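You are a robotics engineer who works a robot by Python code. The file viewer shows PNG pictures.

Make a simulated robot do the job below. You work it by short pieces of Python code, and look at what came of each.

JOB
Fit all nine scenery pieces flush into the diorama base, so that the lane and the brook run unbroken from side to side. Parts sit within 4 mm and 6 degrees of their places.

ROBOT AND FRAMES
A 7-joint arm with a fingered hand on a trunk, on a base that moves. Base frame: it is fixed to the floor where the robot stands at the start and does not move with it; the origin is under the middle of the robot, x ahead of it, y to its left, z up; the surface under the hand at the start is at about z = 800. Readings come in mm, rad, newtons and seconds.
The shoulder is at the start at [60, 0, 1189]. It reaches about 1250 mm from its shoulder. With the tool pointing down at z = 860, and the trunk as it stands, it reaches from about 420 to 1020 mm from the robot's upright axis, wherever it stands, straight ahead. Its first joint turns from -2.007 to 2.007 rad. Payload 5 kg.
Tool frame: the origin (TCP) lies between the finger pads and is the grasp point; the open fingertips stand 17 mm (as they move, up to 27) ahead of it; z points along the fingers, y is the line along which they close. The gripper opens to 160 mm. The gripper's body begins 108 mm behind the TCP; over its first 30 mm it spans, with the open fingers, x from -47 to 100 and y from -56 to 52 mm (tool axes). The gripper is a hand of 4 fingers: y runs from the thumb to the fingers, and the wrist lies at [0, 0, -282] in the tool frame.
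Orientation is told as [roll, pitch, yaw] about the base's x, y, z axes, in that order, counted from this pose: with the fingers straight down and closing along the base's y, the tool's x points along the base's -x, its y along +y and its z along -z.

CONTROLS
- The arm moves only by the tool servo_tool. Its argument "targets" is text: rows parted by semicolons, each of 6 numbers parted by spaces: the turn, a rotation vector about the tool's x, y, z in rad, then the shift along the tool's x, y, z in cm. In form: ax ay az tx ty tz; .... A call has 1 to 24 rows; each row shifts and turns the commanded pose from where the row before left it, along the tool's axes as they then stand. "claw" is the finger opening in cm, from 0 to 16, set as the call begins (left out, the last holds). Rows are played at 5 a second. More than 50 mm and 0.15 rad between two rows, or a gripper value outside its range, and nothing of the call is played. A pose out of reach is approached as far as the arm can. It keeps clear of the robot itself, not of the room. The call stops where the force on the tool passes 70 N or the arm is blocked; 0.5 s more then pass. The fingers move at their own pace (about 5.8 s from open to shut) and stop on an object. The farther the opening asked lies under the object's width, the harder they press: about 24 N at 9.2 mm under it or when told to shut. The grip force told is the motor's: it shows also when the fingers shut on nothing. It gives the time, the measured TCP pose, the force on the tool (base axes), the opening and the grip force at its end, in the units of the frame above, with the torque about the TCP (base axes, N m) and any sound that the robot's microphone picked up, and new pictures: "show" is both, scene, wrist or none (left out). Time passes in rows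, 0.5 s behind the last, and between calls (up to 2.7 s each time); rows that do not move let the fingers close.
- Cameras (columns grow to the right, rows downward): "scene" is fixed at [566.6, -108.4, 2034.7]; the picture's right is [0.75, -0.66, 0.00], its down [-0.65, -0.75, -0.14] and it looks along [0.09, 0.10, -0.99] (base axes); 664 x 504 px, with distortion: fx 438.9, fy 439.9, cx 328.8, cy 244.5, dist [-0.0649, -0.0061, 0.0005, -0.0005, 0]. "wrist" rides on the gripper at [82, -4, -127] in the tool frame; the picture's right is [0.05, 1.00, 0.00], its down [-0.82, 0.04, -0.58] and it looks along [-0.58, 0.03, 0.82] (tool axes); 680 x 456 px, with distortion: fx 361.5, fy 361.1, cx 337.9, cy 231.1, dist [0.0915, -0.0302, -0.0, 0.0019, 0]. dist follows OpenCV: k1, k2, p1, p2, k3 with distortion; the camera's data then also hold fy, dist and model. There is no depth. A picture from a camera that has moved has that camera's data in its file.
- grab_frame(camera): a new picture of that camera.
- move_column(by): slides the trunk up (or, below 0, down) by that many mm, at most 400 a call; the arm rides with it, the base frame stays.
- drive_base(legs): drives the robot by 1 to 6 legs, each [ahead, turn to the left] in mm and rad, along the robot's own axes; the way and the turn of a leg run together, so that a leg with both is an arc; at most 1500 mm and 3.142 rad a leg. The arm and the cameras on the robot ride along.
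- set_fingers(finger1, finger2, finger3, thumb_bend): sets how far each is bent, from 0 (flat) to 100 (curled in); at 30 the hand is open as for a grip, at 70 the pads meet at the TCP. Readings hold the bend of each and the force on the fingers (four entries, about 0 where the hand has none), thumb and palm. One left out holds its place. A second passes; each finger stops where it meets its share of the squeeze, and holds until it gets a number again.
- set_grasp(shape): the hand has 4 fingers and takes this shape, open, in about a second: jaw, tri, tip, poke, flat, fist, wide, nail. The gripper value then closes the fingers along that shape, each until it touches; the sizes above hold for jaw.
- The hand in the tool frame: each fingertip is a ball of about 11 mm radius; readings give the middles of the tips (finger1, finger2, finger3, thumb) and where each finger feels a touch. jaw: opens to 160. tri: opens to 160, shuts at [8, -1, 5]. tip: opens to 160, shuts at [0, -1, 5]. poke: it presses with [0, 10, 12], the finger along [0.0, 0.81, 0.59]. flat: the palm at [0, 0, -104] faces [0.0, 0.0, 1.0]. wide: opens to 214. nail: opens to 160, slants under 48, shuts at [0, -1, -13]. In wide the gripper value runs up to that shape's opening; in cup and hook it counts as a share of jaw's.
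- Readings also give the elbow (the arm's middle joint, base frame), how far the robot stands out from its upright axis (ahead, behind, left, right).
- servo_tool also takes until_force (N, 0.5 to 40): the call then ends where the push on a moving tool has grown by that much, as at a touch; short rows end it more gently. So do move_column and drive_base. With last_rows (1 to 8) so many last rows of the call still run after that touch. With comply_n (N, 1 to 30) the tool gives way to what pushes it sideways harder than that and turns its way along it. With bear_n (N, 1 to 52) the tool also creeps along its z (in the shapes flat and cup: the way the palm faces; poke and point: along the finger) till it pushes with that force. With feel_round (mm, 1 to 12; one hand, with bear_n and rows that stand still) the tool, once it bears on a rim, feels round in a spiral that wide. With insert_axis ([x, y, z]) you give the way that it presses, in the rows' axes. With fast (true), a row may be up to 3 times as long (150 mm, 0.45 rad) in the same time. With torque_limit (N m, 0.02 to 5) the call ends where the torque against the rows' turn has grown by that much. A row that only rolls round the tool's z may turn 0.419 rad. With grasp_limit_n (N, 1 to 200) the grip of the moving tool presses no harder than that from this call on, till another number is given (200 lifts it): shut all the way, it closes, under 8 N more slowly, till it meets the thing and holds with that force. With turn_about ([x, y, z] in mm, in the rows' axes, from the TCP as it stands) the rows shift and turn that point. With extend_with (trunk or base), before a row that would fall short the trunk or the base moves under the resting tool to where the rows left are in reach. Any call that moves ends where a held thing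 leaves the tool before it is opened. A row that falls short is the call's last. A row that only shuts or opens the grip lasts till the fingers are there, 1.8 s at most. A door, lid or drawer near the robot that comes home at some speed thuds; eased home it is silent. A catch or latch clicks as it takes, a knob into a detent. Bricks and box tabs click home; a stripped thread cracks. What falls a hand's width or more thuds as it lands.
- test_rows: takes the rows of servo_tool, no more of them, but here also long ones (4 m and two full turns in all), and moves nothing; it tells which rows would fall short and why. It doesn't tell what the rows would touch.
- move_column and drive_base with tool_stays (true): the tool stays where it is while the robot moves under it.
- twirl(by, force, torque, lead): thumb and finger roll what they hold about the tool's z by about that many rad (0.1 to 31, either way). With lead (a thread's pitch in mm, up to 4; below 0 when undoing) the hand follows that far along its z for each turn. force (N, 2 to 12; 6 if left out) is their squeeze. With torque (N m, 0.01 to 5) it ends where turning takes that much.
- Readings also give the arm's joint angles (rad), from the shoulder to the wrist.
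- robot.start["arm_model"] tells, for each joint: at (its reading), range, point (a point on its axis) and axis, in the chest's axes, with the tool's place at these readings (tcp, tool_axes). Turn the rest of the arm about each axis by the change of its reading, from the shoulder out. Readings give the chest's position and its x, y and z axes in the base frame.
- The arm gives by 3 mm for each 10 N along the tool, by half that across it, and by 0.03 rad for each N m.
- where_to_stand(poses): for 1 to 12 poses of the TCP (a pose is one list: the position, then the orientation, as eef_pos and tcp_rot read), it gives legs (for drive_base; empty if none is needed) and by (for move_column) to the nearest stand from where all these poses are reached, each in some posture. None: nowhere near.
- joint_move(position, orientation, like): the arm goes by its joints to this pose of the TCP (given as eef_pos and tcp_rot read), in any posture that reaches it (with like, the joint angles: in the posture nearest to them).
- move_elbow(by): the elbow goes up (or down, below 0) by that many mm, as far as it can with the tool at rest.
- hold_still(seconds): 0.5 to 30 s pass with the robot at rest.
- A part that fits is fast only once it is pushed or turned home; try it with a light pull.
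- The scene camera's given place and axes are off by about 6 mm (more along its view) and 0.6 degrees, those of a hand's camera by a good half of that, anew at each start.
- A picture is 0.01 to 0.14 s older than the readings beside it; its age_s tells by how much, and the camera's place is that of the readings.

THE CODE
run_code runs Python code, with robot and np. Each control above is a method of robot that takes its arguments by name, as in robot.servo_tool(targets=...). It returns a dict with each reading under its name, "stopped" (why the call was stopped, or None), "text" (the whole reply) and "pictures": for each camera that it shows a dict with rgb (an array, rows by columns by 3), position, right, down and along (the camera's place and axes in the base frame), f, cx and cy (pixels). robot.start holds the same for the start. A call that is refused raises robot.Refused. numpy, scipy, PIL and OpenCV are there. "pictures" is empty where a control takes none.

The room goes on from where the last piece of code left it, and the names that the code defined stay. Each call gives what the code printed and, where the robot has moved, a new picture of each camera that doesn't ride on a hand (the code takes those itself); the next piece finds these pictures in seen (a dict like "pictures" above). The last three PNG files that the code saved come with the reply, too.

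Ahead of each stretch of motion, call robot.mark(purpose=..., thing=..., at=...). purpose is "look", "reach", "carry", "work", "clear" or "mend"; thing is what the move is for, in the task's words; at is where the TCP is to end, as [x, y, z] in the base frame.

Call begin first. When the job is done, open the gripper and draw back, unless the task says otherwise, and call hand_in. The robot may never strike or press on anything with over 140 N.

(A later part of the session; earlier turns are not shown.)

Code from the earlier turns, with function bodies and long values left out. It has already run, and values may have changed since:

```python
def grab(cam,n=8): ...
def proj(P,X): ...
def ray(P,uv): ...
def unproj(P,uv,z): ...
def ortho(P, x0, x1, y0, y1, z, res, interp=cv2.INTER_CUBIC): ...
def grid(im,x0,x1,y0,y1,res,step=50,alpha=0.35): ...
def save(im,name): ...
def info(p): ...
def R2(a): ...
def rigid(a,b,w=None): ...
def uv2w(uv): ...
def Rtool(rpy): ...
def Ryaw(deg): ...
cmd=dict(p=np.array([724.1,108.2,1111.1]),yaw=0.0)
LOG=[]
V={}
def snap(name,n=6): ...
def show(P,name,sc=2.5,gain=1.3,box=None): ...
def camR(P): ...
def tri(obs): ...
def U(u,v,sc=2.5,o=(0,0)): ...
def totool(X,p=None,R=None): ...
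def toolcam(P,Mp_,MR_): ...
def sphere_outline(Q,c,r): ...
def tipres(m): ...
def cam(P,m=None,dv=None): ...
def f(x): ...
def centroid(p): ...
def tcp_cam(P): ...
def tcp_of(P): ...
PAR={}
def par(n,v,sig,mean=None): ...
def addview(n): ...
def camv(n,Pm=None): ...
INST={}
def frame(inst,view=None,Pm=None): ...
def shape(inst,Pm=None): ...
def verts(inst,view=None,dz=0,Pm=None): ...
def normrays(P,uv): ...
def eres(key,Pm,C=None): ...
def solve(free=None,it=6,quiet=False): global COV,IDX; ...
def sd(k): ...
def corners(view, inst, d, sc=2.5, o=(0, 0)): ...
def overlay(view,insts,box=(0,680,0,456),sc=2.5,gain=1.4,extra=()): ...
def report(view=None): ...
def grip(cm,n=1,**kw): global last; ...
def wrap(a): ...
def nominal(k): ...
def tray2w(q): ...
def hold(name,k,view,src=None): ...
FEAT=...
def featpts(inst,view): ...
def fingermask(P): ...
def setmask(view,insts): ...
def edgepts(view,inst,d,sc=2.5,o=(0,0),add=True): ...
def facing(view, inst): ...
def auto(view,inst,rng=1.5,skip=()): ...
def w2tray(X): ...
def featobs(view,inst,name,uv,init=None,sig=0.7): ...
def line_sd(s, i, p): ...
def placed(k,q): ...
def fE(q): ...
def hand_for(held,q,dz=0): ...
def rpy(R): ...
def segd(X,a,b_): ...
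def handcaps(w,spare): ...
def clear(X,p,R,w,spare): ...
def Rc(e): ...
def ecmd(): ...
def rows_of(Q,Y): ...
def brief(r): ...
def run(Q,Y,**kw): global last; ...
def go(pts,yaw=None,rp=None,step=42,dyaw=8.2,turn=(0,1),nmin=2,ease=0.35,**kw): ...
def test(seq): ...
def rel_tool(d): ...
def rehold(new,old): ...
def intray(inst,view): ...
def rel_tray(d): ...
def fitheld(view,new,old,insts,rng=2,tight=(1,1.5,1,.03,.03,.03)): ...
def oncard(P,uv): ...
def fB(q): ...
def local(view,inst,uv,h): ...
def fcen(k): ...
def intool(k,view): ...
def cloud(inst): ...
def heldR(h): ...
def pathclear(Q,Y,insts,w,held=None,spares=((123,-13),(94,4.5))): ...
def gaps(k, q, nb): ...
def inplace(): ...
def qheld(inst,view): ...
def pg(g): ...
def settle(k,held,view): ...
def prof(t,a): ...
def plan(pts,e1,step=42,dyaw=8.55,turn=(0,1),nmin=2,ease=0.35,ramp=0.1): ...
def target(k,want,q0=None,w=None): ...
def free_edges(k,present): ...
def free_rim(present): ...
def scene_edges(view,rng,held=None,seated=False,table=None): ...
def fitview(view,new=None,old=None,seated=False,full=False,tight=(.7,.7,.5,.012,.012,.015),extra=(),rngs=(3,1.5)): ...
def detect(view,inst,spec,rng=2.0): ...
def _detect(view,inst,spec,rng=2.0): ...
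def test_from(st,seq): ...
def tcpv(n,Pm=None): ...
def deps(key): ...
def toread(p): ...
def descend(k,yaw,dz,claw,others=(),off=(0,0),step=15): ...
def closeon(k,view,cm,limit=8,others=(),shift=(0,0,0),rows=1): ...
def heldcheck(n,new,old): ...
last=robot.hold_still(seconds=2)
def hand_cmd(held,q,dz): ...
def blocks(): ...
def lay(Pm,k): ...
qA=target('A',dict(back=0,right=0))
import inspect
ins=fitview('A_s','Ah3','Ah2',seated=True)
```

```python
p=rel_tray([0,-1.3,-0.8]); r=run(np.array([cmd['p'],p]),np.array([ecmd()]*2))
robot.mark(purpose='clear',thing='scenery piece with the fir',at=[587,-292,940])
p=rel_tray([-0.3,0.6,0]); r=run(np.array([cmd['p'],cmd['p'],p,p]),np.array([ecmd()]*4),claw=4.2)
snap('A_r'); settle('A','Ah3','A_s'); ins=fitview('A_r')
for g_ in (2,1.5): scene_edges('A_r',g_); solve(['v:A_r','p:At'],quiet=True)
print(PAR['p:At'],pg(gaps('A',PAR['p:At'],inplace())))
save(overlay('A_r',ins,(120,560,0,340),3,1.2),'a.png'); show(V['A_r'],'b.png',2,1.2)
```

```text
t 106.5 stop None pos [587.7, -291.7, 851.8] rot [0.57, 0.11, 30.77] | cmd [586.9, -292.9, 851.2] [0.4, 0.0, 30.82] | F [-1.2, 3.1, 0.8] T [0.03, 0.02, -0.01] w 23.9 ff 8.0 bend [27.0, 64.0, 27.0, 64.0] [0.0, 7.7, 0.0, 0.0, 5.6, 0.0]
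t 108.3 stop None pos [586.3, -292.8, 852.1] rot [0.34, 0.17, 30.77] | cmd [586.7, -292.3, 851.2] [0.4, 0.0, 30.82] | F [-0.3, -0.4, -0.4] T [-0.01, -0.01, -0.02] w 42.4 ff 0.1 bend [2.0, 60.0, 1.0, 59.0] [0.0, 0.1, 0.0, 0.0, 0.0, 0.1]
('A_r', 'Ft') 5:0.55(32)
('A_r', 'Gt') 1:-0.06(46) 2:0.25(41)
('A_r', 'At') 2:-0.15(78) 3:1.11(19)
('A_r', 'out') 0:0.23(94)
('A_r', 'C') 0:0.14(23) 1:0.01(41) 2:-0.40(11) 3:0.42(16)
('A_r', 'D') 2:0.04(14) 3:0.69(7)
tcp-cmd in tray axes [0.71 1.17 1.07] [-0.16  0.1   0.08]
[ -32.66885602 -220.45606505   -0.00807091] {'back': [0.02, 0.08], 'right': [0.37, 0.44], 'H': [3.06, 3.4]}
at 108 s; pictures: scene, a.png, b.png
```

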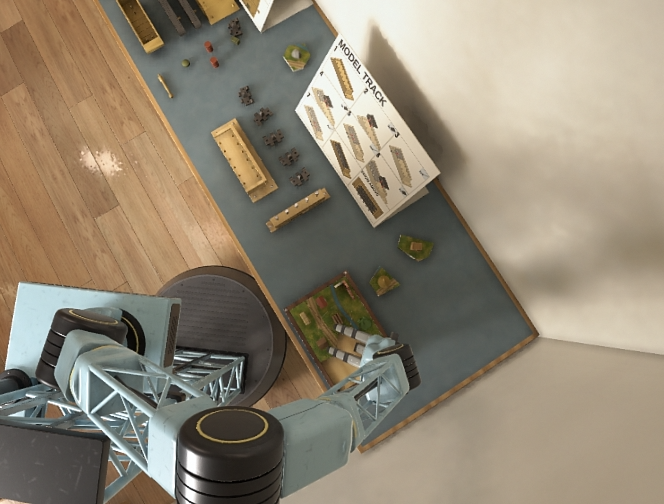

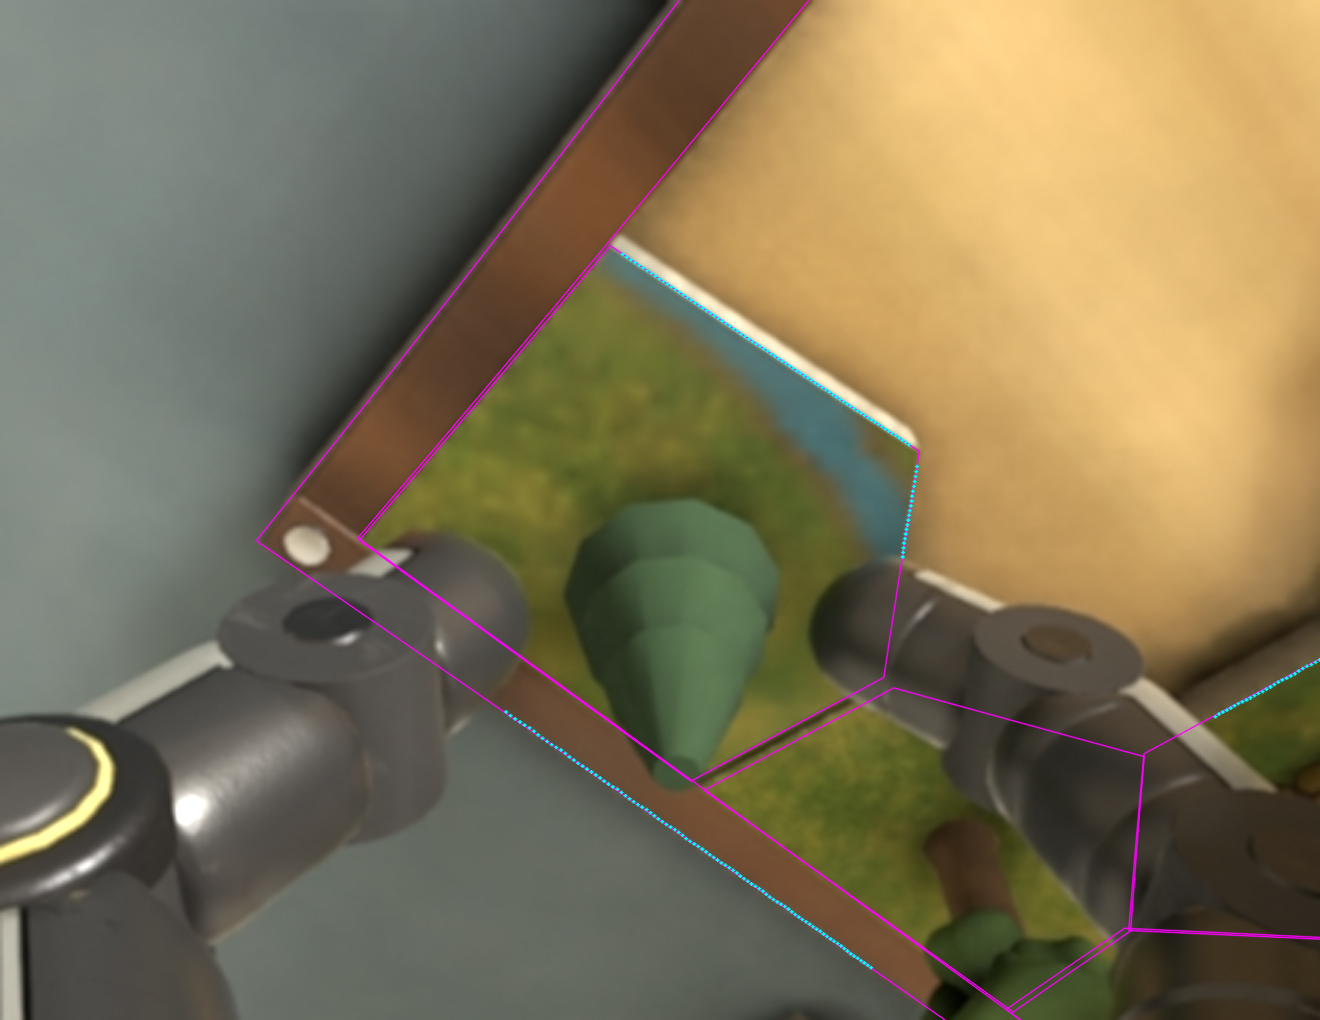

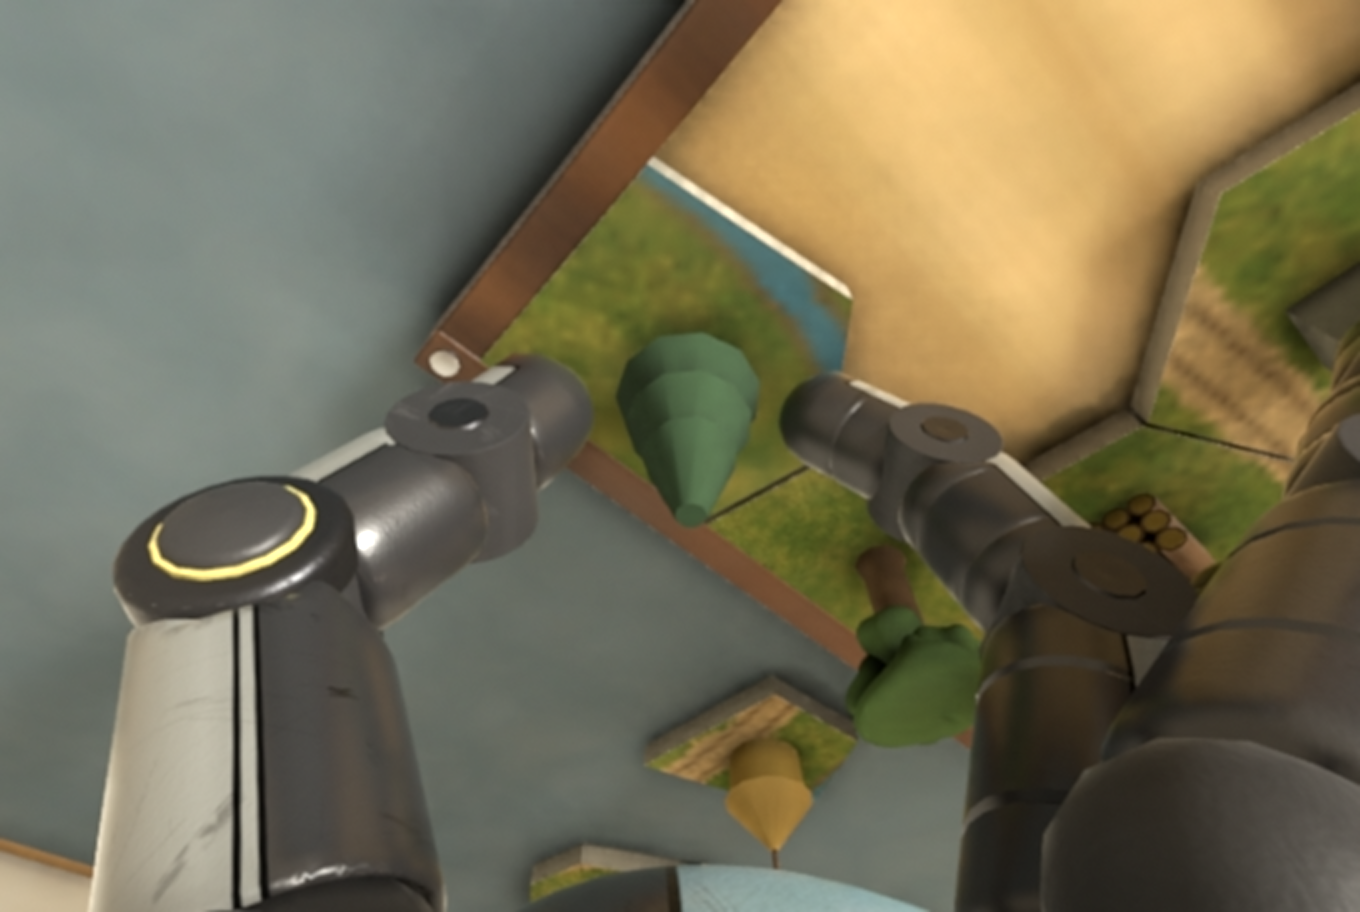

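```python
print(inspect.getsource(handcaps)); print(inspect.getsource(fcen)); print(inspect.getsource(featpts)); print(FEAT); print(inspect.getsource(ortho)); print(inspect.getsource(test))
pX,RX=frame('X')
print('fcen I',fcen('I'),'p:I',PAR['p:I'],'q:I',PAR['q:I'],nominal('I'))
q=nominal('I'); c0,R0=frame('I'); loc=(np.r_[fcen('I'),c0[2]]-c0)@R0; print('loc',loc)
c,s=np.cos(q[2]),np.sin(q[2]); pr=pX+RX@np.r_[q[:2]+np.array([[c,-s],[s,c]])@loc[:2],19]; print(pr)
for yw in range(-200,50,10):
    R=Rc([0,0,yw]); o={}
    for i in ['At','Ht','Ft','Gt','Et','Bt','X']:
        X=cloud(i); o[i]=min((d,n) for sp in ((123,-13),(110,-3),(94,4.5)) for w in (22,40) for n,d in clear(X,pr,R,w,sp).items())
    print(yw,{k:(float(v[0]),v[1]) for k,v in o.items() if v[0]<15})
P=grab('scene') if 'scene' in inspect.getsource(grab) or True else None
show(P,'a.png',10,1.3,(235,355,0,110))
```

```text
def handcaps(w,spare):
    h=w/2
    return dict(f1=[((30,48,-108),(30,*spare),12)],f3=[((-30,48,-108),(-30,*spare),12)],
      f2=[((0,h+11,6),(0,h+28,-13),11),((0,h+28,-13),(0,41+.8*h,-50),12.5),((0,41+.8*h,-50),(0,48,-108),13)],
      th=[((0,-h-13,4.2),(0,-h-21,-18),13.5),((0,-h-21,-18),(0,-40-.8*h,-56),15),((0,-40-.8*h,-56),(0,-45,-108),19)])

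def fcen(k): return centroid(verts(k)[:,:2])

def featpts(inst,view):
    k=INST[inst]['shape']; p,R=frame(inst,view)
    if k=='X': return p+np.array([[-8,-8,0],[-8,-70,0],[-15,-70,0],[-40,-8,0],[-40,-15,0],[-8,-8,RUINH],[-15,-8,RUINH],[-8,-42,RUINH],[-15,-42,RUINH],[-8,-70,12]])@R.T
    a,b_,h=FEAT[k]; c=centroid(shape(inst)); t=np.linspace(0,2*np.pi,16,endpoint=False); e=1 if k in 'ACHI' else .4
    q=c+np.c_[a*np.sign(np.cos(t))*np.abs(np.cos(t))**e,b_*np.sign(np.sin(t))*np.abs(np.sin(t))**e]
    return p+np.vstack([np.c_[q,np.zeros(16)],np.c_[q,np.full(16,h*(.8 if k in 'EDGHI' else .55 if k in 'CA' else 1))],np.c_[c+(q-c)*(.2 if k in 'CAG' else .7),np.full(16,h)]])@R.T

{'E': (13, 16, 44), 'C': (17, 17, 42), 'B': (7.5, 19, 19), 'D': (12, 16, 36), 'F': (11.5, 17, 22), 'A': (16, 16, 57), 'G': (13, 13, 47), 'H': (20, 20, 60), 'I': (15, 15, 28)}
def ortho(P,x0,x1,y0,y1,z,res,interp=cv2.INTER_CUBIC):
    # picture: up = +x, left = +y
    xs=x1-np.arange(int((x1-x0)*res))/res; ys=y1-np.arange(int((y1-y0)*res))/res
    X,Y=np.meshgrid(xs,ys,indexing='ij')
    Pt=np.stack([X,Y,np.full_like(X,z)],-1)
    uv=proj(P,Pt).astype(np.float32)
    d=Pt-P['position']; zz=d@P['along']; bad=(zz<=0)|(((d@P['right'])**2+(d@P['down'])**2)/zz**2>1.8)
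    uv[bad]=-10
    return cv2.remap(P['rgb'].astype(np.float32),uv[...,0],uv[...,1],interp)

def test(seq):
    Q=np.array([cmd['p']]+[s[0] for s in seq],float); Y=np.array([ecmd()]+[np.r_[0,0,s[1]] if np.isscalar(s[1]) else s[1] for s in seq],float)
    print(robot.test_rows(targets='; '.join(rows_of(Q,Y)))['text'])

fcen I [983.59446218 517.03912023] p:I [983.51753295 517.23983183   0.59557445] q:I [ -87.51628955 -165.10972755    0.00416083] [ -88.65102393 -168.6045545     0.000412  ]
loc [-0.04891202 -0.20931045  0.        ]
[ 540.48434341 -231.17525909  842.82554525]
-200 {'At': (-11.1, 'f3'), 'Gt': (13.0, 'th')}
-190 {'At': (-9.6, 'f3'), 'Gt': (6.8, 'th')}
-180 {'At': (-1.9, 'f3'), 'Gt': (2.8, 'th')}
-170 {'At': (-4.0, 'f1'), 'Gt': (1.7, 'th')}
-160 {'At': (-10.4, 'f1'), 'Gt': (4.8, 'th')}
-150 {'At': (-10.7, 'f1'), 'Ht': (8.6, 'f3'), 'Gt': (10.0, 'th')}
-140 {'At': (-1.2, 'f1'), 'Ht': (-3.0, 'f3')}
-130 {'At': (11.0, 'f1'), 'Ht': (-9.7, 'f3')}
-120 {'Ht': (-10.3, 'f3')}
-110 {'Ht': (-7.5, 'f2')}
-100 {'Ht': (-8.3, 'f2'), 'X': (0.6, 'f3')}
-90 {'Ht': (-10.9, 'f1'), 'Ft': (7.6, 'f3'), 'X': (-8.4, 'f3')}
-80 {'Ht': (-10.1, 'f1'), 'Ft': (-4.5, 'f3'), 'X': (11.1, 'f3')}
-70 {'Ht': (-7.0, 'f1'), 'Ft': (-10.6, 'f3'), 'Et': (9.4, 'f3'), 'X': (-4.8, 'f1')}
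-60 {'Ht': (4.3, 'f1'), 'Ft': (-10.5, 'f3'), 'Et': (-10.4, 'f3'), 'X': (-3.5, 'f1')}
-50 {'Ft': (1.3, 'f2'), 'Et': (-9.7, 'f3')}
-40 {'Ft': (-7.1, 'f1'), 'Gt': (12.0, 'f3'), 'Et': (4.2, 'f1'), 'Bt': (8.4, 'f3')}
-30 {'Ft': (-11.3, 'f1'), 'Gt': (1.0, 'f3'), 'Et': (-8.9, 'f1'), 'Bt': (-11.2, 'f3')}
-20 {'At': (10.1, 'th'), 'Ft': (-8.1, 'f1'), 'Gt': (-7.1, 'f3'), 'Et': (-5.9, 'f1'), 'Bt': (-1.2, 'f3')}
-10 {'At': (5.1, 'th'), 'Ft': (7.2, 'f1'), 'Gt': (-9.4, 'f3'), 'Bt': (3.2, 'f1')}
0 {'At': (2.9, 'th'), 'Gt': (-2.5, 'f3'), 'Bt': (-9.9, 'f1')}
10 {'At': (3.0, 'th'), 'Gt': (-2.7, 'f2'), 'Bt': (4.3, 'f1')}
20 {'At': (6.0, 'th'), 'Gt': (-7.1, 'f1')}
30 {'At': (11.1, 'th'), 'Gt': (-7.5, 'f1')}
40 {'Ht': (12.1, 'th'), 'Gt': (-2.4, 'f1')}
at 108 s; pictures: a.png
```

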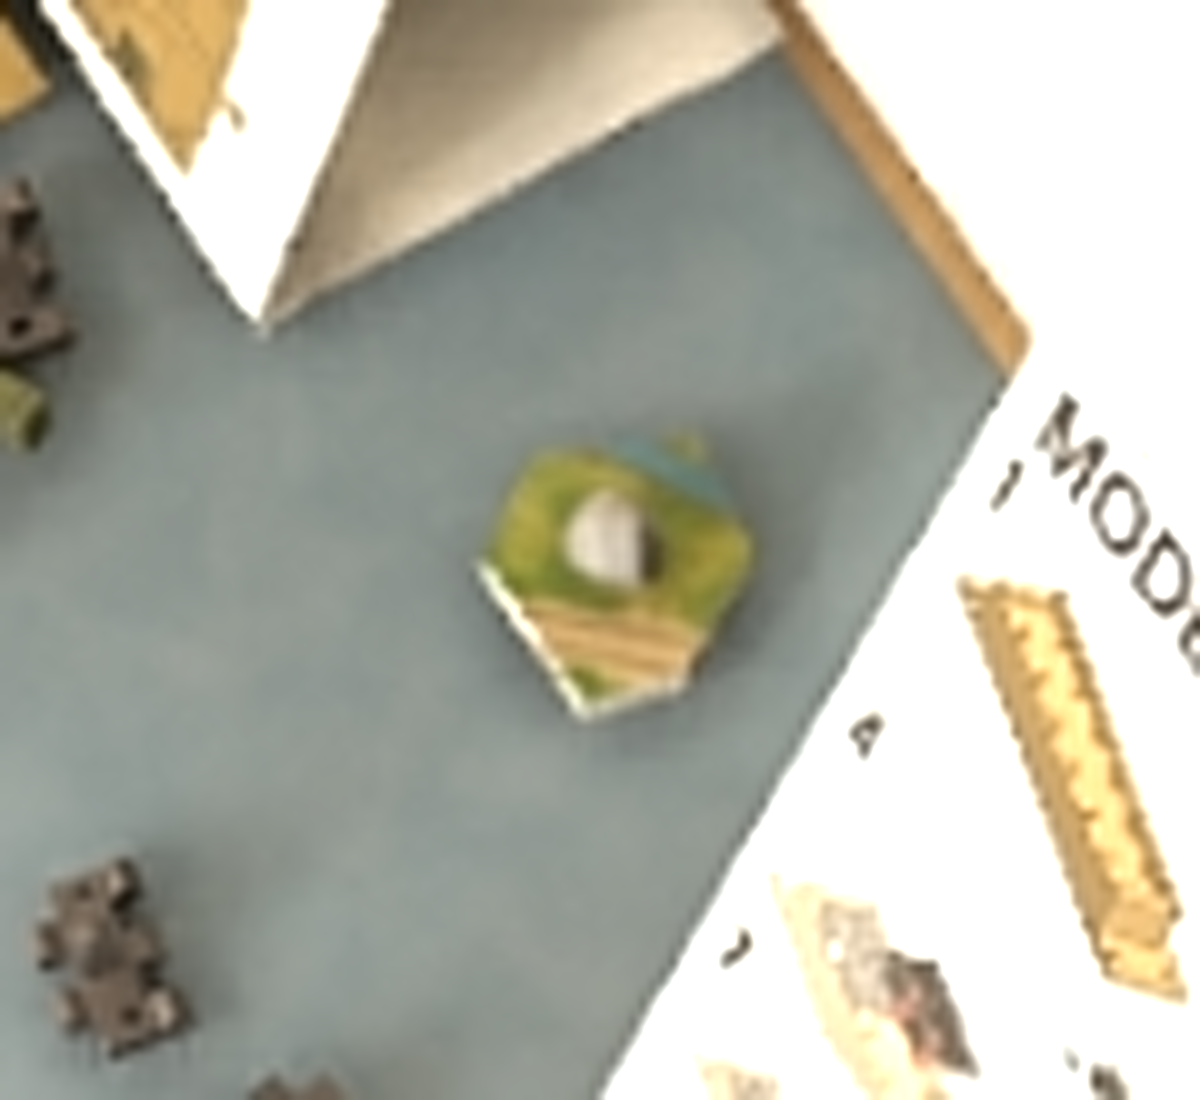

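```python
def handcaps(w,spare):
    h=w/2
    fing=lambda x,h:[((x,h+11,6),(x,h+28,-13),11),((x,h+28,-13),(x,41+.8*h,-50),12.5),((x,41+.8*h,-50),(x,48,-108),13)]
    d=dict(f2=fing(0,h),th=[((0,-h-13,4.2),(0,-h-21,-18),13.5),((0,-h-21,-18),(0,-40-.8*h,-56),15),((0,-40-.8*h,-56),(0,-45,-108),19)])
    if isinstance(spare,str): d.update(f1=fing(30,h)+fing(30,h-5),f3=fing(-30,h)+fing(-30,h-5))
    else: d.update(f1=[((30,48,-108),(30,*spare),12)],f3=[((-30,48,-108),(-30,*spare),12)])
    return d
for i in ['At','Ht','Ft','Gt','Et','Bt']: print(i,(cloud(i)[-1]-pr).round(1))
for yw in range(-240,120,5):
    R=Rc([0,0,yw]); row=[]
    for sps in (((123,-13),(110,-3),(94,4.5)),((123,-13),),('jaw',)):
        row.append(min((float(d),n,i) for i in ['At','Ht','Ft','Gt','Et','Bt','X'] for sp in sps for w in (24,36) for n,d in clear(cloud(i),pr,R,w,sp).items()))
    print(yw,row)
print(last['text'])
print([(j['range'],round(j['at'],2)) for j in robot.start['arm_model']['joints']] if 'joints' in robot.start['arm_model'] else robot.start['arm_model'])
```

```text
At [ 46.9 -59.8  38. ]
Ht [68.8 26.  41. ]
Ft [21.6 77.4  3. ]
Gt [-49.  57.  28.]
Et [ 18.2 140.7  25. ]
Bt [-43.2 136.6  -0. ]
-240 [(8.6, 'th', 'Ft'), (8.6, 'th', 'Ft'), (8.6, 'th', 'Ft')]
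-235 [(7.6, 'th', 'Ft'), (7.6, 'th', 'Ft'), (7.0, 'f3', 'At')]
-230 [(7.4, 'th', 'Ft'), (7.4, 'th', 'Ft'), (3.1, 'f3', 'At')]
-225 [(7.1, 'th', 'Ft'), (7.1, 'th', 'Ft'), (-0.8, 'f3', 'At')]
-220 [(7.5, 'th', 'Ft'), (7.5, 'th', 'Ft'), (-4.0, 'f3', 'At')]
-215 [(2.4, 'f3', 'At'), (8.8, 'th', 'Ft'), (-7.3, 'f3', 'At')]
-210 [(-3.6, 'f3', 'At'), (10.7, 'th', 'Ft'), (-7.9, 'f3', 'At')]
-205 [(-8.9, 'f3', 'At'), (13.0, 'f2', 'At'), (-8.0, 'f3', 'At')]
-200 [(-11.1, 'f3', 'At'), (9.6, 'f2', 'At'), (-6.6, 'f3', 'At')]
-195 [(-10.9, 'f3', 'At'), (6.2, 'f2', 'At'), (-3.6, 'f3', 'At')]
-190 [(-9.6, 'f3', 'At'), (3.2, 'f2', 'At'), (0.3, 'f3', 'At')]
-185 [(-6.7, 'f3', 'At'), (1.3, 'f2', 'At'), (1.3, 'f2', 'At')]
-180 [(-1.9, 'f3', 'At'), (0.4, 'f2', 'At'), (0.4, 'f2', 'At')]
-175 [(-0.4, 'f2', 'At'), (-0.4, 'f2', 'At'), (-0.4, 'f2', 'At')]
-170 [(-4.0, 'f1', 'At'), (0.6, 'f2', 'At'), (0.6, 'f2', 'At')]
-165 [(-9.7, 'f1', 'At'), (2.1, 'f2', 'At'), (2.1, 'f2', 'At')]
-160 [(-10.4, 'f1', 'At'), (4.2, 'f2', 'At'), (-1.5, 'f1', 'At')]
-155 [(-9.5, 'f1', 'At'), (7.2, 'f2', 'At'), (-4.8, 'f3', 'Ht')]
-150 [(-10.7, 'f1', 'At'), (10.8, 'f2', 'At'), (-8.8, 'f3', 'Ht')]
-145 [(-6.5, 'f1', 'At'), (14.1, 'th', 'Gt'), (-10.0, 'f3', 'Ht')]
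-140 [(-3.0, 'f3', 'Ht'), (12.8, 'f2', 'Ht'), (-10.4, 'f3', 'Ht')]
-135 [(-8.8, 'f3', 'Ht'), (8.8, 'f2', 'Ht'), (-10.8, 'f3', 'Ht')]
-130 [(-9.7, 'f3', 'Ht'), (5.1, 'f2', 'Ht'), (-8.7, 'f3', 'Ht')]
-125 [(-9.8, 'f3', 'Ht'), (1.8, 'f2', 'Ht'), (-11.5, 'f3', 'Ht')]
-120 [(-10.3, 'f3', 'Ht'), (-0.6, 'f2', 'Ht'), (-6.9, 'f3', 'Ht')]
-115 [(-11.5, 'f3', 'Ht'), (-3.9, 'f2', 'Ht'), (-3.9, 'f2', 'Ht')]
-110 [(-7.5, 'f3', 'Ht'), (-5.7, 'f2', 'Ht'), (-5.7, 'f2', 'Ht')]
-105 [(-5.4, 'f2', 'Ht'), (-5.4, 'f2', 'Ht'), (-5.4, 'f2', 'Ht')]
-100 [(-6.5, 'f2', 'Ht'), (-6.5, 'f2', 'Ht'), (-6.5, 'f2', 'Ht')]
-95 [(-9.5, 'f1', 'Ht'), (-8.7, 'f3', 'X'), (-4.6, 'f2', 'Ht')]
-90 [(-10.9, 'f1', 'Ht'), (-8.4, 'f3', 'X'), (-5.2, 'f1', 'Ht')]
-85 [(-10.2, 'f1', 'Ht'), (-0.5, 'f2', 'Ht'), (-9.2, 'f1', 'Ht')]
-80 [(-10.1, 'f1', 'Ht'), (2.8, 'f2', 'Ht'), (-8.9, 'f1', 'Ht')]
-75 [(-10.8, 'f3', 'Ft'), (5.9, 'f1', 'X'), (-11.2, 'f1', 'Ht')]
-70 [(-10.6, 'f3', 'Ft'), (-4.8, 'f1', 'X'), (-9.9, 'f1', 'Ht')]
-65 [(-11.2, 'f1', 'X'), (-11.2, 'f1', 'X'), (-10.8, 'f1', 'Ht')]
-60 [(-10.5, 'f3', 'Ft'), (-10.4, 'f3', 'Et'), (-11.1, 'f1', 'Ht')]
-55 [(-11.9, 'f3', 'Et'), (-11.9, 'f3', 'Et'), (-6.9, 'f1', 'Ht')]
-50 [(-9.7, 'f3', 'Et'), (-9.7, 'f3', 'Et'), (-3.3, 'f1', 'Ht')]
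-45 [(-0.8, 'f3', 'Et'), (-0.8, 'f3', 'Et'), (0.1, 'f1', 'Ht')]
-40 [(-7.1, 'f1', 'Ft'), (3.4, 'f2', 'Ft'), (-0.4, 'f3', 'Gt')]
-35 [(-11.6, 'f1', 'Ft'), (-6.4, 'f1', 'Et'), (-4.0, 'f3', 'Gt')]
-30 [(-11.3, 'f1', 'Ft'), (-11.2, 'f3', 'Bt'), (-7.9, 'f3', 'Gt')]
-25 [(-11.0, 'f1', 'Ft'), (-8.8, 'f3', 'Bt'), (-9.5, 'f3', 'Gt')]
-20 [(-8.1, 'f1', 'Ft'), (-5.9, 'f1', 'Et'), (-7.9, 'f3', 'Gt')]
-15 [(-11.3, 'f3', 'Gt'), (4.7, 'f1', 'Et'), (-5.2, 'f1', 'Ft')]
-10 [(-9.4, 'f3', 'Gt'), (3.2, 'f1', 'Bt'), (-5.1, 'f1', 'Ft')]
-5 [(-7.5, 'f1', 'Bt'), (-7.5, 'f1', 'Bt'), (-2.2, 'f1', 'Ft')]
0 [(-9.9, 'f1', 'Bt'), (-9.9, 'f1', 'Bt'), (0.4, 'f2', 'Gt')]
5 [(-6.1, 'f1', 'Bt'), (-6.1, 'f1', 'Bt'), (-0.9, 'f2', 'Gt')]
10 [(-0.9, 'f2', 'Gt'), (-0.9, 'f2', 'Gt'), (-0.9, 'f2', 'Gt')]
15 [(-3.5, 'f1', 'Gt'), (0.8, 'f2', 'Gt'), (0.8, 'f2', 'Gt')]
20 [(-7.1, 'f1', 'Gt'), (3.1, 'f2', 'Gt'), (2.6, 'f1', 'Gt')]
25 [(-11.5, 'f1', 'Gt'), (6.3, 'f2', 'Gt'), (-1.0, 'f1', 'Gt')]
30 [(-7.5, 'f1', 'Gt'), (9.9, 'f2', 'Gt'), (-4.4, 'f1', 'Gt')]
35 [(-6.1, 'f1', 'Gt'), (13.9, 'f2', 'Gt'), (-8.3, 'f1', 'Gt')]
40 [(-2.4, 'f1', 'Gt'), (12.9, 'th', 'Ht'), (-9.5, 'f1', 'Gt')]
45 [(2.3, 'f1', 'Gt'), (9.9, 'th', 'Ht'), (-7.6, 'f1', 'Gt')]
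50 [(7.2, 'th', 'Ht'), (7.2, 'th', 'Ht'), (-3.7, 'f1', 'Gt')]
55 [(4.2, 'th', 'Ht'), (4.2, 'th', 'Ht'), (0.1, 'f1', 'Gt')]
60 [(1.7, 'th', 'Ht'), (1.7, 'th', 'Ht'), (1.7, 'th', 'Ht')]
65 [(-0.1, 'th', 'Ht'), (-0.1, 'th', 'Ht'), (-0.1, 'th', 'Ht')]
70 [(-1.0, 'th', 'Ht'), (-1.0, 'th', 'Ht'), (-1.0, 'th', 'Ht')]
75 [(-1.3, 'th', 'Ht'), (-1.3, 'th', 'Ht'), (-1.3, 'th', 'Ht')]
80 [(-1.7, 'th', 'Ht'), (-1.7, 'th', 'Ht'), (-1.7, 'th', 'Ht')]
85 [(-0.9, 'th', 'Ht'), (-0.9, 'th', 'Ht'), (-0.9, 'th', 'Ht')]
90 [(1.0, 'th', 'Ht'), (1.0, 'th', 'Ht'), (1.0, 'th', 'Ht')]
95 [(2.8, 'th', 'Ht'), (2.8, 'th', 'Ht'), (2.8, 'th', 'Ht')]
100 [(4.9, 'th', 'Ht'), (4.9, 'th', 'Ht'), (4.9, 'th', 'Ht')]
105 [(7.5, 'th', 'Ht'), (7.5, 'th', 'Ht'), (7.5, 'th', 'Ht')]
110 [(10.6, 'th', 'Ht'), (10.6, 'th', 'Ht'), (10.6, 'th', 'Ht')]
115 [(10.2, 'th', 'Ft'), (10.2, 'th', 'Ft'), (10.2, 'th', 'Ft')]
clock: 108.3
eef_pos: [586.3, -292.8, 852.1]
tcp_rot: [0.006, 0.003, 0.537]
force: [-0.3, -0.4, -0.4]
ft_torque: [-0.01, -0.01, -0.02]
grip_width: 42.4
finger_force: 0.1
shape: tip
bend: [2.0, 60.0, 1.0, 59.0]
finger forces: [0.0, 0.1, 0.0, 0.0, 0.0, 0.1]
fingertips: [[30.0, 124.3, -14.7], [-0.1, 32.3, 6.5], [-29.9, 124.4, -15.8], [-1.1, -32.5, 4.1]]
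joint angles: [1.763, 0.763, 0.286, 1.946, -0.422, 0.497, -2.527]
elbow: [364.7, -173.3, 1520.5]
joints allow a turn about the tool's z of: [6.283, -0.524]
trunk travel left (down, up): [-545.0, 445.0]
robot x, y, heading: [112.1, 94.6, 0.756]
stands out: [310.0, 310.0, 350.0, 695.0]
chest position: [109.4, 93.6, 1188.6]
chest axes: [[0.7272, 0.6864, 0.0], [-0.6864, 0.7272, 0.0002], [0.0001, -0.0001, 1.0]]
{'at': [0.25639, 0.53407, 0.57125, 1.68738, -0.32969, 1.01753, -1.14406], 'range': [[-1.95477, 1.95477], [-0.31416, 2.70526], [-2.56563, 2.56563], [0.03491, 2.56563], [-2.86234, 2.86234], [-2.00713, 2.00713], [-3.00197, 3.00197]], 'point': [[59.9, -0.1, -99.9], [59.9, -0.1, 0.1], [133.6, -19.4, 129.0], [341.9, -49.9, 411.3], [481.4, -1.8, 368.6], [724.1, 108.5, 203.9], [724.1, 108.5, 133.9]], 'axis': [[0.0001, 0.0001, -1.0], [0.2536, 0.9673, 0.0001], [0.4924, -0.1292, 0.8607], [-0.2368, 0.9317, 0.2753], [0.7745, 0.3521, -0.5255], [-0.4139, 0.9103, -0.0002], [0.0001, -0.0001, -1.0]], 'slides': [False, False, False, False, False, False, False], 'tcp': [724.1, 108.4, -77.8], 'tool_axes': [[-1.0, -0.0001, -0.0001], [-0.0001, 1.0, -0.0001], [0.0001, -0.0001, -1.0]]}
at 108 s; pictures: none, as the robot has not moved
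```

```python
# card clouds
def quad(a,b,c,d,n=40):
    a,b,c,d=map(lambda v:np.array(v,float),(a,b,c,d)); s,t=np.meshgrid(np.linspace(0,1,n),np.linspace(0,1,n)); s=s.ravel()[:,None]; t=t.ravel()[:,None]
    return (1-t)*((1-s)*a+s*b)+t*((1-s)*d+s*c)
CARD1=np.vstack([quad((809,-31,802),(869,389,802),(1014,368,1067),(954,-52,1067)),quad((1099,-73,802),(1159,347,802),(1014,368,1067),(954,-52,1067))])
CARD2=quad((880,650,802),(1200,640,802),(1200,640,1070),(955,650,1070))
def bodyclear(Q,Y,X,w,spare=(124,-14)):
    t=np.linspace(0,len(Q)-1,2*len(Q)); best=(999,)
    for tt in t:
        q=np.array([np.interp(tt,np.arange(len(Q)),Q[:,i]) for i in range(3)]); y=np.array([np.interp(tt,np.arange(len(Q)),Y[:,i]) for i in range(3)]); R=Rc(y)
        for n,d in clear(X,q,R,w,spare).items(): best=min(best,(float(d),n,round(float(tt),1)))
        L=(X-q)@R; d=np.linalg.norm(np.maximum(0,np.maximum(np.array([-60,-60,-330])-L,L-np.array([110,60,-100]))),axis=1).min(); best=min(best,(round(float(d),1),'body',round(float(tt),1)))
    return best
test([((587,-292,935),31),((605,-170,965),5),((670,150,975),-60),((760,480,960),-130),((960,540,900),-180),((983,517,830),-182),((983,517,830),-200),((760,480,960),-195),((620,0,965),-215),((530,-245,940),-225),((540,-231,843),-225),((540,-231,843),-245)])
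par('p:It',PAR['q:I'].copy(),[3,3,.05]); INST['It']=dict(shape='I',kind='tray'); PAR['p:It'][:]=nominal('I')
par('p:Ct',nominal('C'),[3,3,.05]); INST['Ct']=dict(shape='C',kind='tray')
for k,dz,ws,oth in (('C',20,(26,44),['At','Ht','Ft','Gt','Et','Bt','X','It']),('D',22,(22,36),['At','Ht','Ft','Gt','Et','Bt','X','It','Ct'])):
    q=nominal(k); pk=pX+RX@np.r_[q[:2],dz]; print(k,pk,'turn',-9.08-np.degrees(PAR['p:'+k][2]))
    for yw in range(-280,60,10):
        R=Rc([0,0,yw]); row=[]
        for sps in (((123,-13),(110,-3),(94,4.5)),((123,-13),),('jaw',)):
            row.append(min((float(d),n,i) for i in oth for sp in sps for w in ws for n,d in clear(cloud(i),pk,R,w,sp).items()))
        print(yw,row)
```

```text
would fall short: row 2, 3, 4, 5, 6, 7, 8, 9 (row 2: the arm would meet the robot's body; short by 9.0 mm and 0.035 rad; another posture of the arm reaches the last pose; with extend_with the robot looks for a place from which the rows are in reach)
fingertips at the last pose, as now bent (base frame): [[603.0, -154.0, 875.0], [547.0, -233.0, 855.0], [640.0, -201.0, 875.0], [495.0, -271.0, 857.0]]
C [ 516.74679313 -295.63581753  843.82554525] turn -106.56547784953156
-280 [(2.1, 'th', 'At'), (2.1, 'th', 'At'), (2.1, 'th', 'At')]
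-270 [(8.5, 'th', 'At'), (8.5, 'th', 'At'), (8.5, 'th', 'At')]
-260 [(4.5, 'th', 'It'), (4.5, 'th', 'It'), (4.5, 'th', 'It')]
-250 [(-1.2, 'th', 'It'), (-1.2, 'th', 'It'), (-1.2, 'th', 'It')]
-240 [(-5.1, 'th', 'It'), (-5.1, 'th', 'It'), (-5.1, 'th', 'It')]
-230 [(-5.3, 'th', 'It'), (-5.3, 'th', 'It'), (-5.3, 'th', 'It')]
-220 [(-1.7, 'th', 'It'), (-1.7, 'th', 'It'), (-1.7, 'th', 'It')]
-210 [(3.6, 'th', 'It'), (3.6, 'th', 'It'), (3.6, 'th', 'It')]
-200 [(10.8, 'th', 'It'), (10.8, 'th', 'It'), (10.8, 'th', 'It')]
-190 [(18.4, 'th', 'It'), (18.4, 'th', 'It'), (9.7, 'f3', 'At')]
-180 [(26.0, 'th', 'It'), (26.0, 'th', 'It'), (2.6, 'f3', 'At')]
-170 [(15.5, 'f3', 'At'), (25.7, 'f2', 'At'), (-4.3, 'f3', 'At')]
-160 [(4.6, 'f3', 'At'), (17.0, 'f2', 'At'), (-11.4, 'f3', 'At')]
-150 [(-5.1, 'f3', 'At'), (8.2, 'f2', 'At'), (-11.7, 'f3', 'At')]
-140 [(-8.6, 'f3', 'At'), (-0.1, 'f2', 'At'), (-10.7, 'f3', 'At')]
-130 [(-6.3, 'f2', 'At'), (-6.3, 'f2', 'At'), (-6.3, 'f2', 'At')]
-120 [(-8.1, 'f2', 'At'), (-8.1, 'f2', 'At'), (-8.1, 'f2', 'At')]
-110 [(-5.6, 'f2', 'At'), (-5.6, 'f2', 'At'), (-5.6, 'f2', 'At')]
-100 [(-9.1, 'f1', 'At'), (-7.1, 'f3', 'Ht'), (-10.3, 'f1', 'At')]
-90 [(-11.5, 'f3', 'Ht'), (-5.0, 'f3', 'Ht'), (-12.0, 'f1', 'At')]
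-80 [(-4.9, 'f3', 'It'), (-1.8, 'f3', 'Ht'), (-12.0, 'f1', 'At')]
-70 [(-10.2, 'f1', 'Ht'), (-5.8, 'f1', 'Ht'), (-9.0, 'f3', 'It')]
-60 [(-10.1, 'f1', 'Ht'), (-9.1, 'f2', 'It'), (-9.1, 'f2', 'It')]
-50 [(-9.9, 'f2', 'It'), (-9.9, 'f2', 'It'), (-9.9, 'f2', 'It')]
-40 [(-10.8, 'f3', 'Gt'), (-6.6, 'f3', 'Gt'), (-7.8, 'f1', 'It')]
-30 [(-11.2, 'f3', 'Gt'), (-11.2, 'f3', 'Gt'), (-11.3, 'f1', 'It')]
-20 [(-1.1, 'f1', 'Gt'), (-1.1, 'f1', 'Gt'), (-10.5, 'f1', 'It')]
-10 [(-11.4, 'f1', 'Gt'), (-4.0, 'f1', 'Gt'), (-9.2, 'f1', 'It')]
0 [(-10.0, 'f1', 'Gt'), (-10.0, 'f1', 'Gt'), (-1.6, 'f1', 'It')]
10 [(8.5, 'f1', 'Gt'), (10.2, 'f1', 'Gt'), (5.1, 'f1', 'It')]
20 [(15.5, 'th', 'At'), (15.5, 'th', 'At'), (10.5, 'f1', 'It')]
30 [(8.0, 'th', 'At'), (8.0, 'th', 'At'), (8.0, 'th', 'At')]
40 [(1.6, 'th', 'At'), (1.6, 'th', 'At'), (1.6, 'th', 'At')]
50 [(-2.8, 'th', 'At'), (-2.8, 'th', 'At'), (-2.8, 'th', 'At')]
D [ 467.30544557 -266.4109323   845.82554525] turn 136.62447466583615
-280 [(9.0, 'th', 'It'), (9.0, 'th', 'It'), (9.0, 'th', 'It')]
-270 [(9.7, 'th', 'It'), (9.7, 'th', 'It'), (9.7, 'th', 'It')]
-260 [(13.3, 'th', 'It'), (13.3, 'th', 'It'), (13.3, 'th', 'It')]
-250 [(18.7, 'th', 'It'), (18.7, 'th', 'It'), (8.6, 'f3', 'Ct')]
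-240 [(25.0, 'th', 'It'), (25.0, 'th', 'It'), (3.4, 'f3', 'Ct')]
-230 [(23.8, 'th', 'Gt'), (23.8, 'th', 'Gt'), (-1.3, 'f3', 'Ct')]
-220 [(23.7, 'th', 'Gt'), (23.7, 'th', 'Gt'), (-5.4, 'f3', 'Ct')]
-210 [(18.5, 'f2', 'Ct'), (18.5, 'f2', 'Ct'), (-11.7, 'f3', 'Ct')]
-200 [(11.6, 'f2', 'Ct'), (11.6, 'f2', 'Ct'), (-10.3, 'f3', 'Ct')]
-190 [(4.4, 'f2', 'Ct'), (4.4, 'f2', 'Ct'), (-10.8, 'f3', 'Ct')]
-180 [(-3.6, 'f2', 'Ct'), (-3.6, 'f2', 'Ct'), (-11.6, 'f3', 'Ct')]
-170 [(-11.7, 'f2', 'Ct'), (-11.7, 'f2', 'Ct'), (-11.7, 'f2', 'Ct')]
-160 [(-10.1, 'f2', 'Ct'), (-10.1, 'f2', 'Ct'), (-10.1, 'f2', 'Ct')]
-150 [(-9.7, 'f3', 'At'), (-9.5, 'f2', 'Ct'), (-9.5, 'f2', 'Ct')]
-140 [(-12.2, 'f2', 'Ct'), (-12.2, 'f2', 'Ct'), (-12.2, 'f2', 'Ct')]
-130 [(-9.8, 'f1', 'At'), (-9.8, 'f1', 'At'), (-12.0, 'f1', 'Ct')]
-120 [(-10.9, 'f1', 'At'), (-1.9, 'f1', 'At'), (-9.9, 'f1', 'Ct')]
-110 [(-11.7, 'f3', 'It'), (-3.8, 'f1', 'At'), (-10.7, 'f1', 'Ct')]
-100 [(1.0, 'f3', 'It'), (5.2, 'f2', 'It'), (-12.0, 'f1', 'Ct')]
-90 [(-8.4, 'f3', 'Ft'), (-8.4, 'f3', 'Ft'), (-5.7, 'f1', 'Ct')]
-80 [(-9.8, 'f1', 'It'), (1.2, 'f1', 'Ht'), (-1.7, 'f1', 'Ct')]
-70 [(-11.2, 'f3', 'Gt'), (-2.8, 'f3', 'Gt'), (-3.0, 'f1', 'It')]
-60 [(-11.1, 'f3', 'Gt'), (-9.2, 'f1', 'Ft'), (-2.0, 'f1', 'It')]
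-50 [(2.3, 'f3', 'Gt'), (5.5, 'f3', 'Gt'), (3.8, 'f1', 'It')]
-40 [(-9.5, 'f1', 'Gt'), (-2.8, 'f1', 'Gt'), (11.7, 'f1', 'It')]
-30 [(-8.4, 'f1', 'Gt'), (-1.6, 'f1', 'Gt'), (15.3, 'f1', 'Gt')]
-20 [(-9.0, 'f1', 'Gt'), (4.9, 'f1', 'Gt'), (9.1, 'th', 'Ct')]
-10 [(2.0, 'th', 'Ct'), (2.0, 'th', 'Ct'), (2.0, 'th', 'Ct')]
0 [(-4.7, 'th', 'Ct'), (-4.7, 'th', 'Ct'), (-4.7, 'th', 'Ct')]
10 [(-9.7, 'th', 'Ct'), (-9.7, 'th', 'Ct'), (-9.7, 'th', 'Ct')]
20 [(-12.2, 'th', 'Ct'), (-12.2, 'th', 'Ct'), (-12.2, 'th', 'Ct')]
30 [(-12.0, 'th', 'Ct'), (-12.0, 'th', 'Ct'), (-12.0, 'th', 'Ct')]
40 [(-10.5, 'th', 'Ct'), (-10.5, 'th', 'Ct'), (-10.5, 'th', 'Ct')]
50 [(-5.0, 'th', 'Ct'), (-5.0, 'th', 'Ct'), (-5.0, 'th', 'Ct')]
at 108 s; pictures: scene
```

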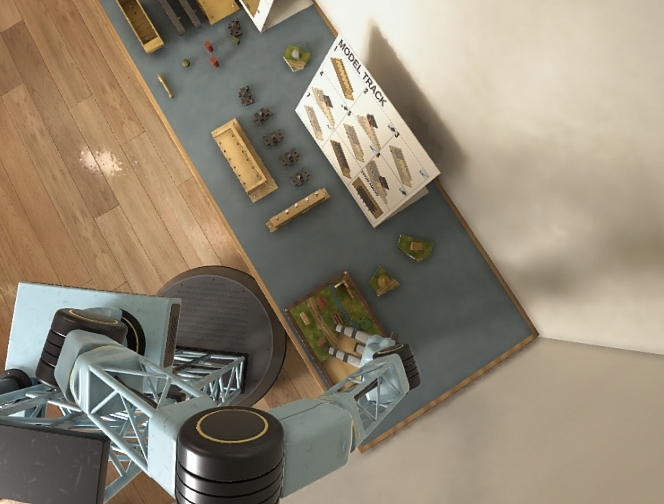

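```python
for z in (935,950,965):
    for yw in (25,5):
        print(z,yw,end=': '); test([((587,-292,925),31),((605,-170,z),yw)])
print([ (l[0].round(0).tolist(),round(l[1][2]),l[2]['joint angles'] if 'joint angles' in l[2] else l[2].get('joint_angles')) for l in LOG[-14:]])
```

```text
935 25: every row is in reach
fingertips at the last pose, as now bent (base frame): [[368.0, -240.0, 785.0], [447.0, -296.0, 764.0], [416.0, -204.0, 785.0], [486.0, -348.0, 765.0]]
935 5: would fall short: row 2 (row 2: the arm would meet the robot's body; short by 19.0 mm and 0.07 rad; another posture of the arm reaches the last pose; with extend_with the robot looks for a place from which the rows are in reach)
fingertips at the last pose, as now bent (base frame): [[346.0, -279.0, 785.0], [440.0, -304.0, 764.0], [379.0, -228.0, 786.0], [494.0, -340.0, 765.0]]
950 25: every row is in reach
fingertips at the last pose, as now bent (base frame): [[368.0, -240.0, 770.0], [447.0, -296.0, 749.0], [416.0, -204.0, 770.0], [486.0, -348.0, 750.0]]
950 5: would fall short: row 2 (row 2: the arm would meet the robot's body; short by 18.0 mm and 0.07 rad; another posture of the arm reaches the last pose; with extend_with the robot looks for a place from which the rows are in reach)
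fingertips at the last pose, as now bent (base frame): [[346.0, -279.0, 770.0], [439.0, -304.0, 749.0], [378.0, -228.0, 771.0], [494.0, -340.0, 750.0]]
965 25: every row is in reach
fingertips at the last pose, as now bent (base frame): [[368.0, -240.0, 755.0], [447.0, -296.0, 734.0], [416.0, -204.0, 755.0], [486.0, -348.0, 735.0]]
965 5: would fall short: row 2 (row 2: the arm would meet the robot's body; short by 9.0 mm and 0.035 rad; another posture of the arm reaches the last pose; with extend_with the robot looks for a place from which the rows are in reach)
fingertips at the last pose, as now bent (base frame): [[346.0, -279.0, 755.0], [439.0, -304.0, 734.0], [378.0, -228.0, 756.0], [494.0, -340.0, 735.0]]
[([509.0, -166.0, 956.0], 81, [1.031, 0.536, 0.794, 2.283, -0.726, 0.588, -2.66]), ([862.0, 595.0, 925.0], 90, [0.482, 1.065, 0.583, 1.18, -0.586, 1.063, -2.239]), ([863.0, 593.0, 860.0], 90, [0.469, 1.138, 0.553, 1.173, -0.609, 0.991, -2.232]), ([862.0, 593.0, 860.0], 90, [0.469, 1.138, 0.553, 1.178, -0.609, 0.988, -2.232]), ([862.0, 593.0, 880.0], 90, [0.478, 1.117, 0.574, 1.183, -0.616, 1.012, -2.225]), ([605.0, -217.0, 890.0], 30, [1.686, 0.696, 0.332, 1.963, -0.33, 0.653, -2.473]), ([609.0, -208.0, 874.0], 29, [1.662, 0.723, 0.316, 1.972, -0.34, 0.618, -2.442]), ([609.0, -208.0, 873.0], 29, [1.66, 0.726, 0.316, 1.97, -0.34, 0.616, -2.44]), ([580.0, 60.0, 905.0], 57, [1.243, 0.494, 0.358, 2.384, -0.532, 0.337, -2.22]), ([579.0, 59.0, 838.0], 57, [1.096, 0.63, 0.183, 2.377, -0.639, 0.18, -2.121]), ([582.0, -289.0, 868.0], 31, [1.775, 0.726, 0.295, 1.972, -0.415, 0.497, -2.534]), ([587.0, -292.0, 852.0], 31, [1.759, 0.761, 0.286, 1.948, -0.421, 0.499, -2.525]), ([587.0, -293.0, 851.0], 31, [1.763, 0.763, 0.288, 1.944, -0.421, 0.501, -2.529]), ([587.0, -292.0, 851.0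], 31, [1.763, 0.763, 0.286, 1.946, -0.422, 0.497, -2.527])]
at 108 s; pictures: scene
```

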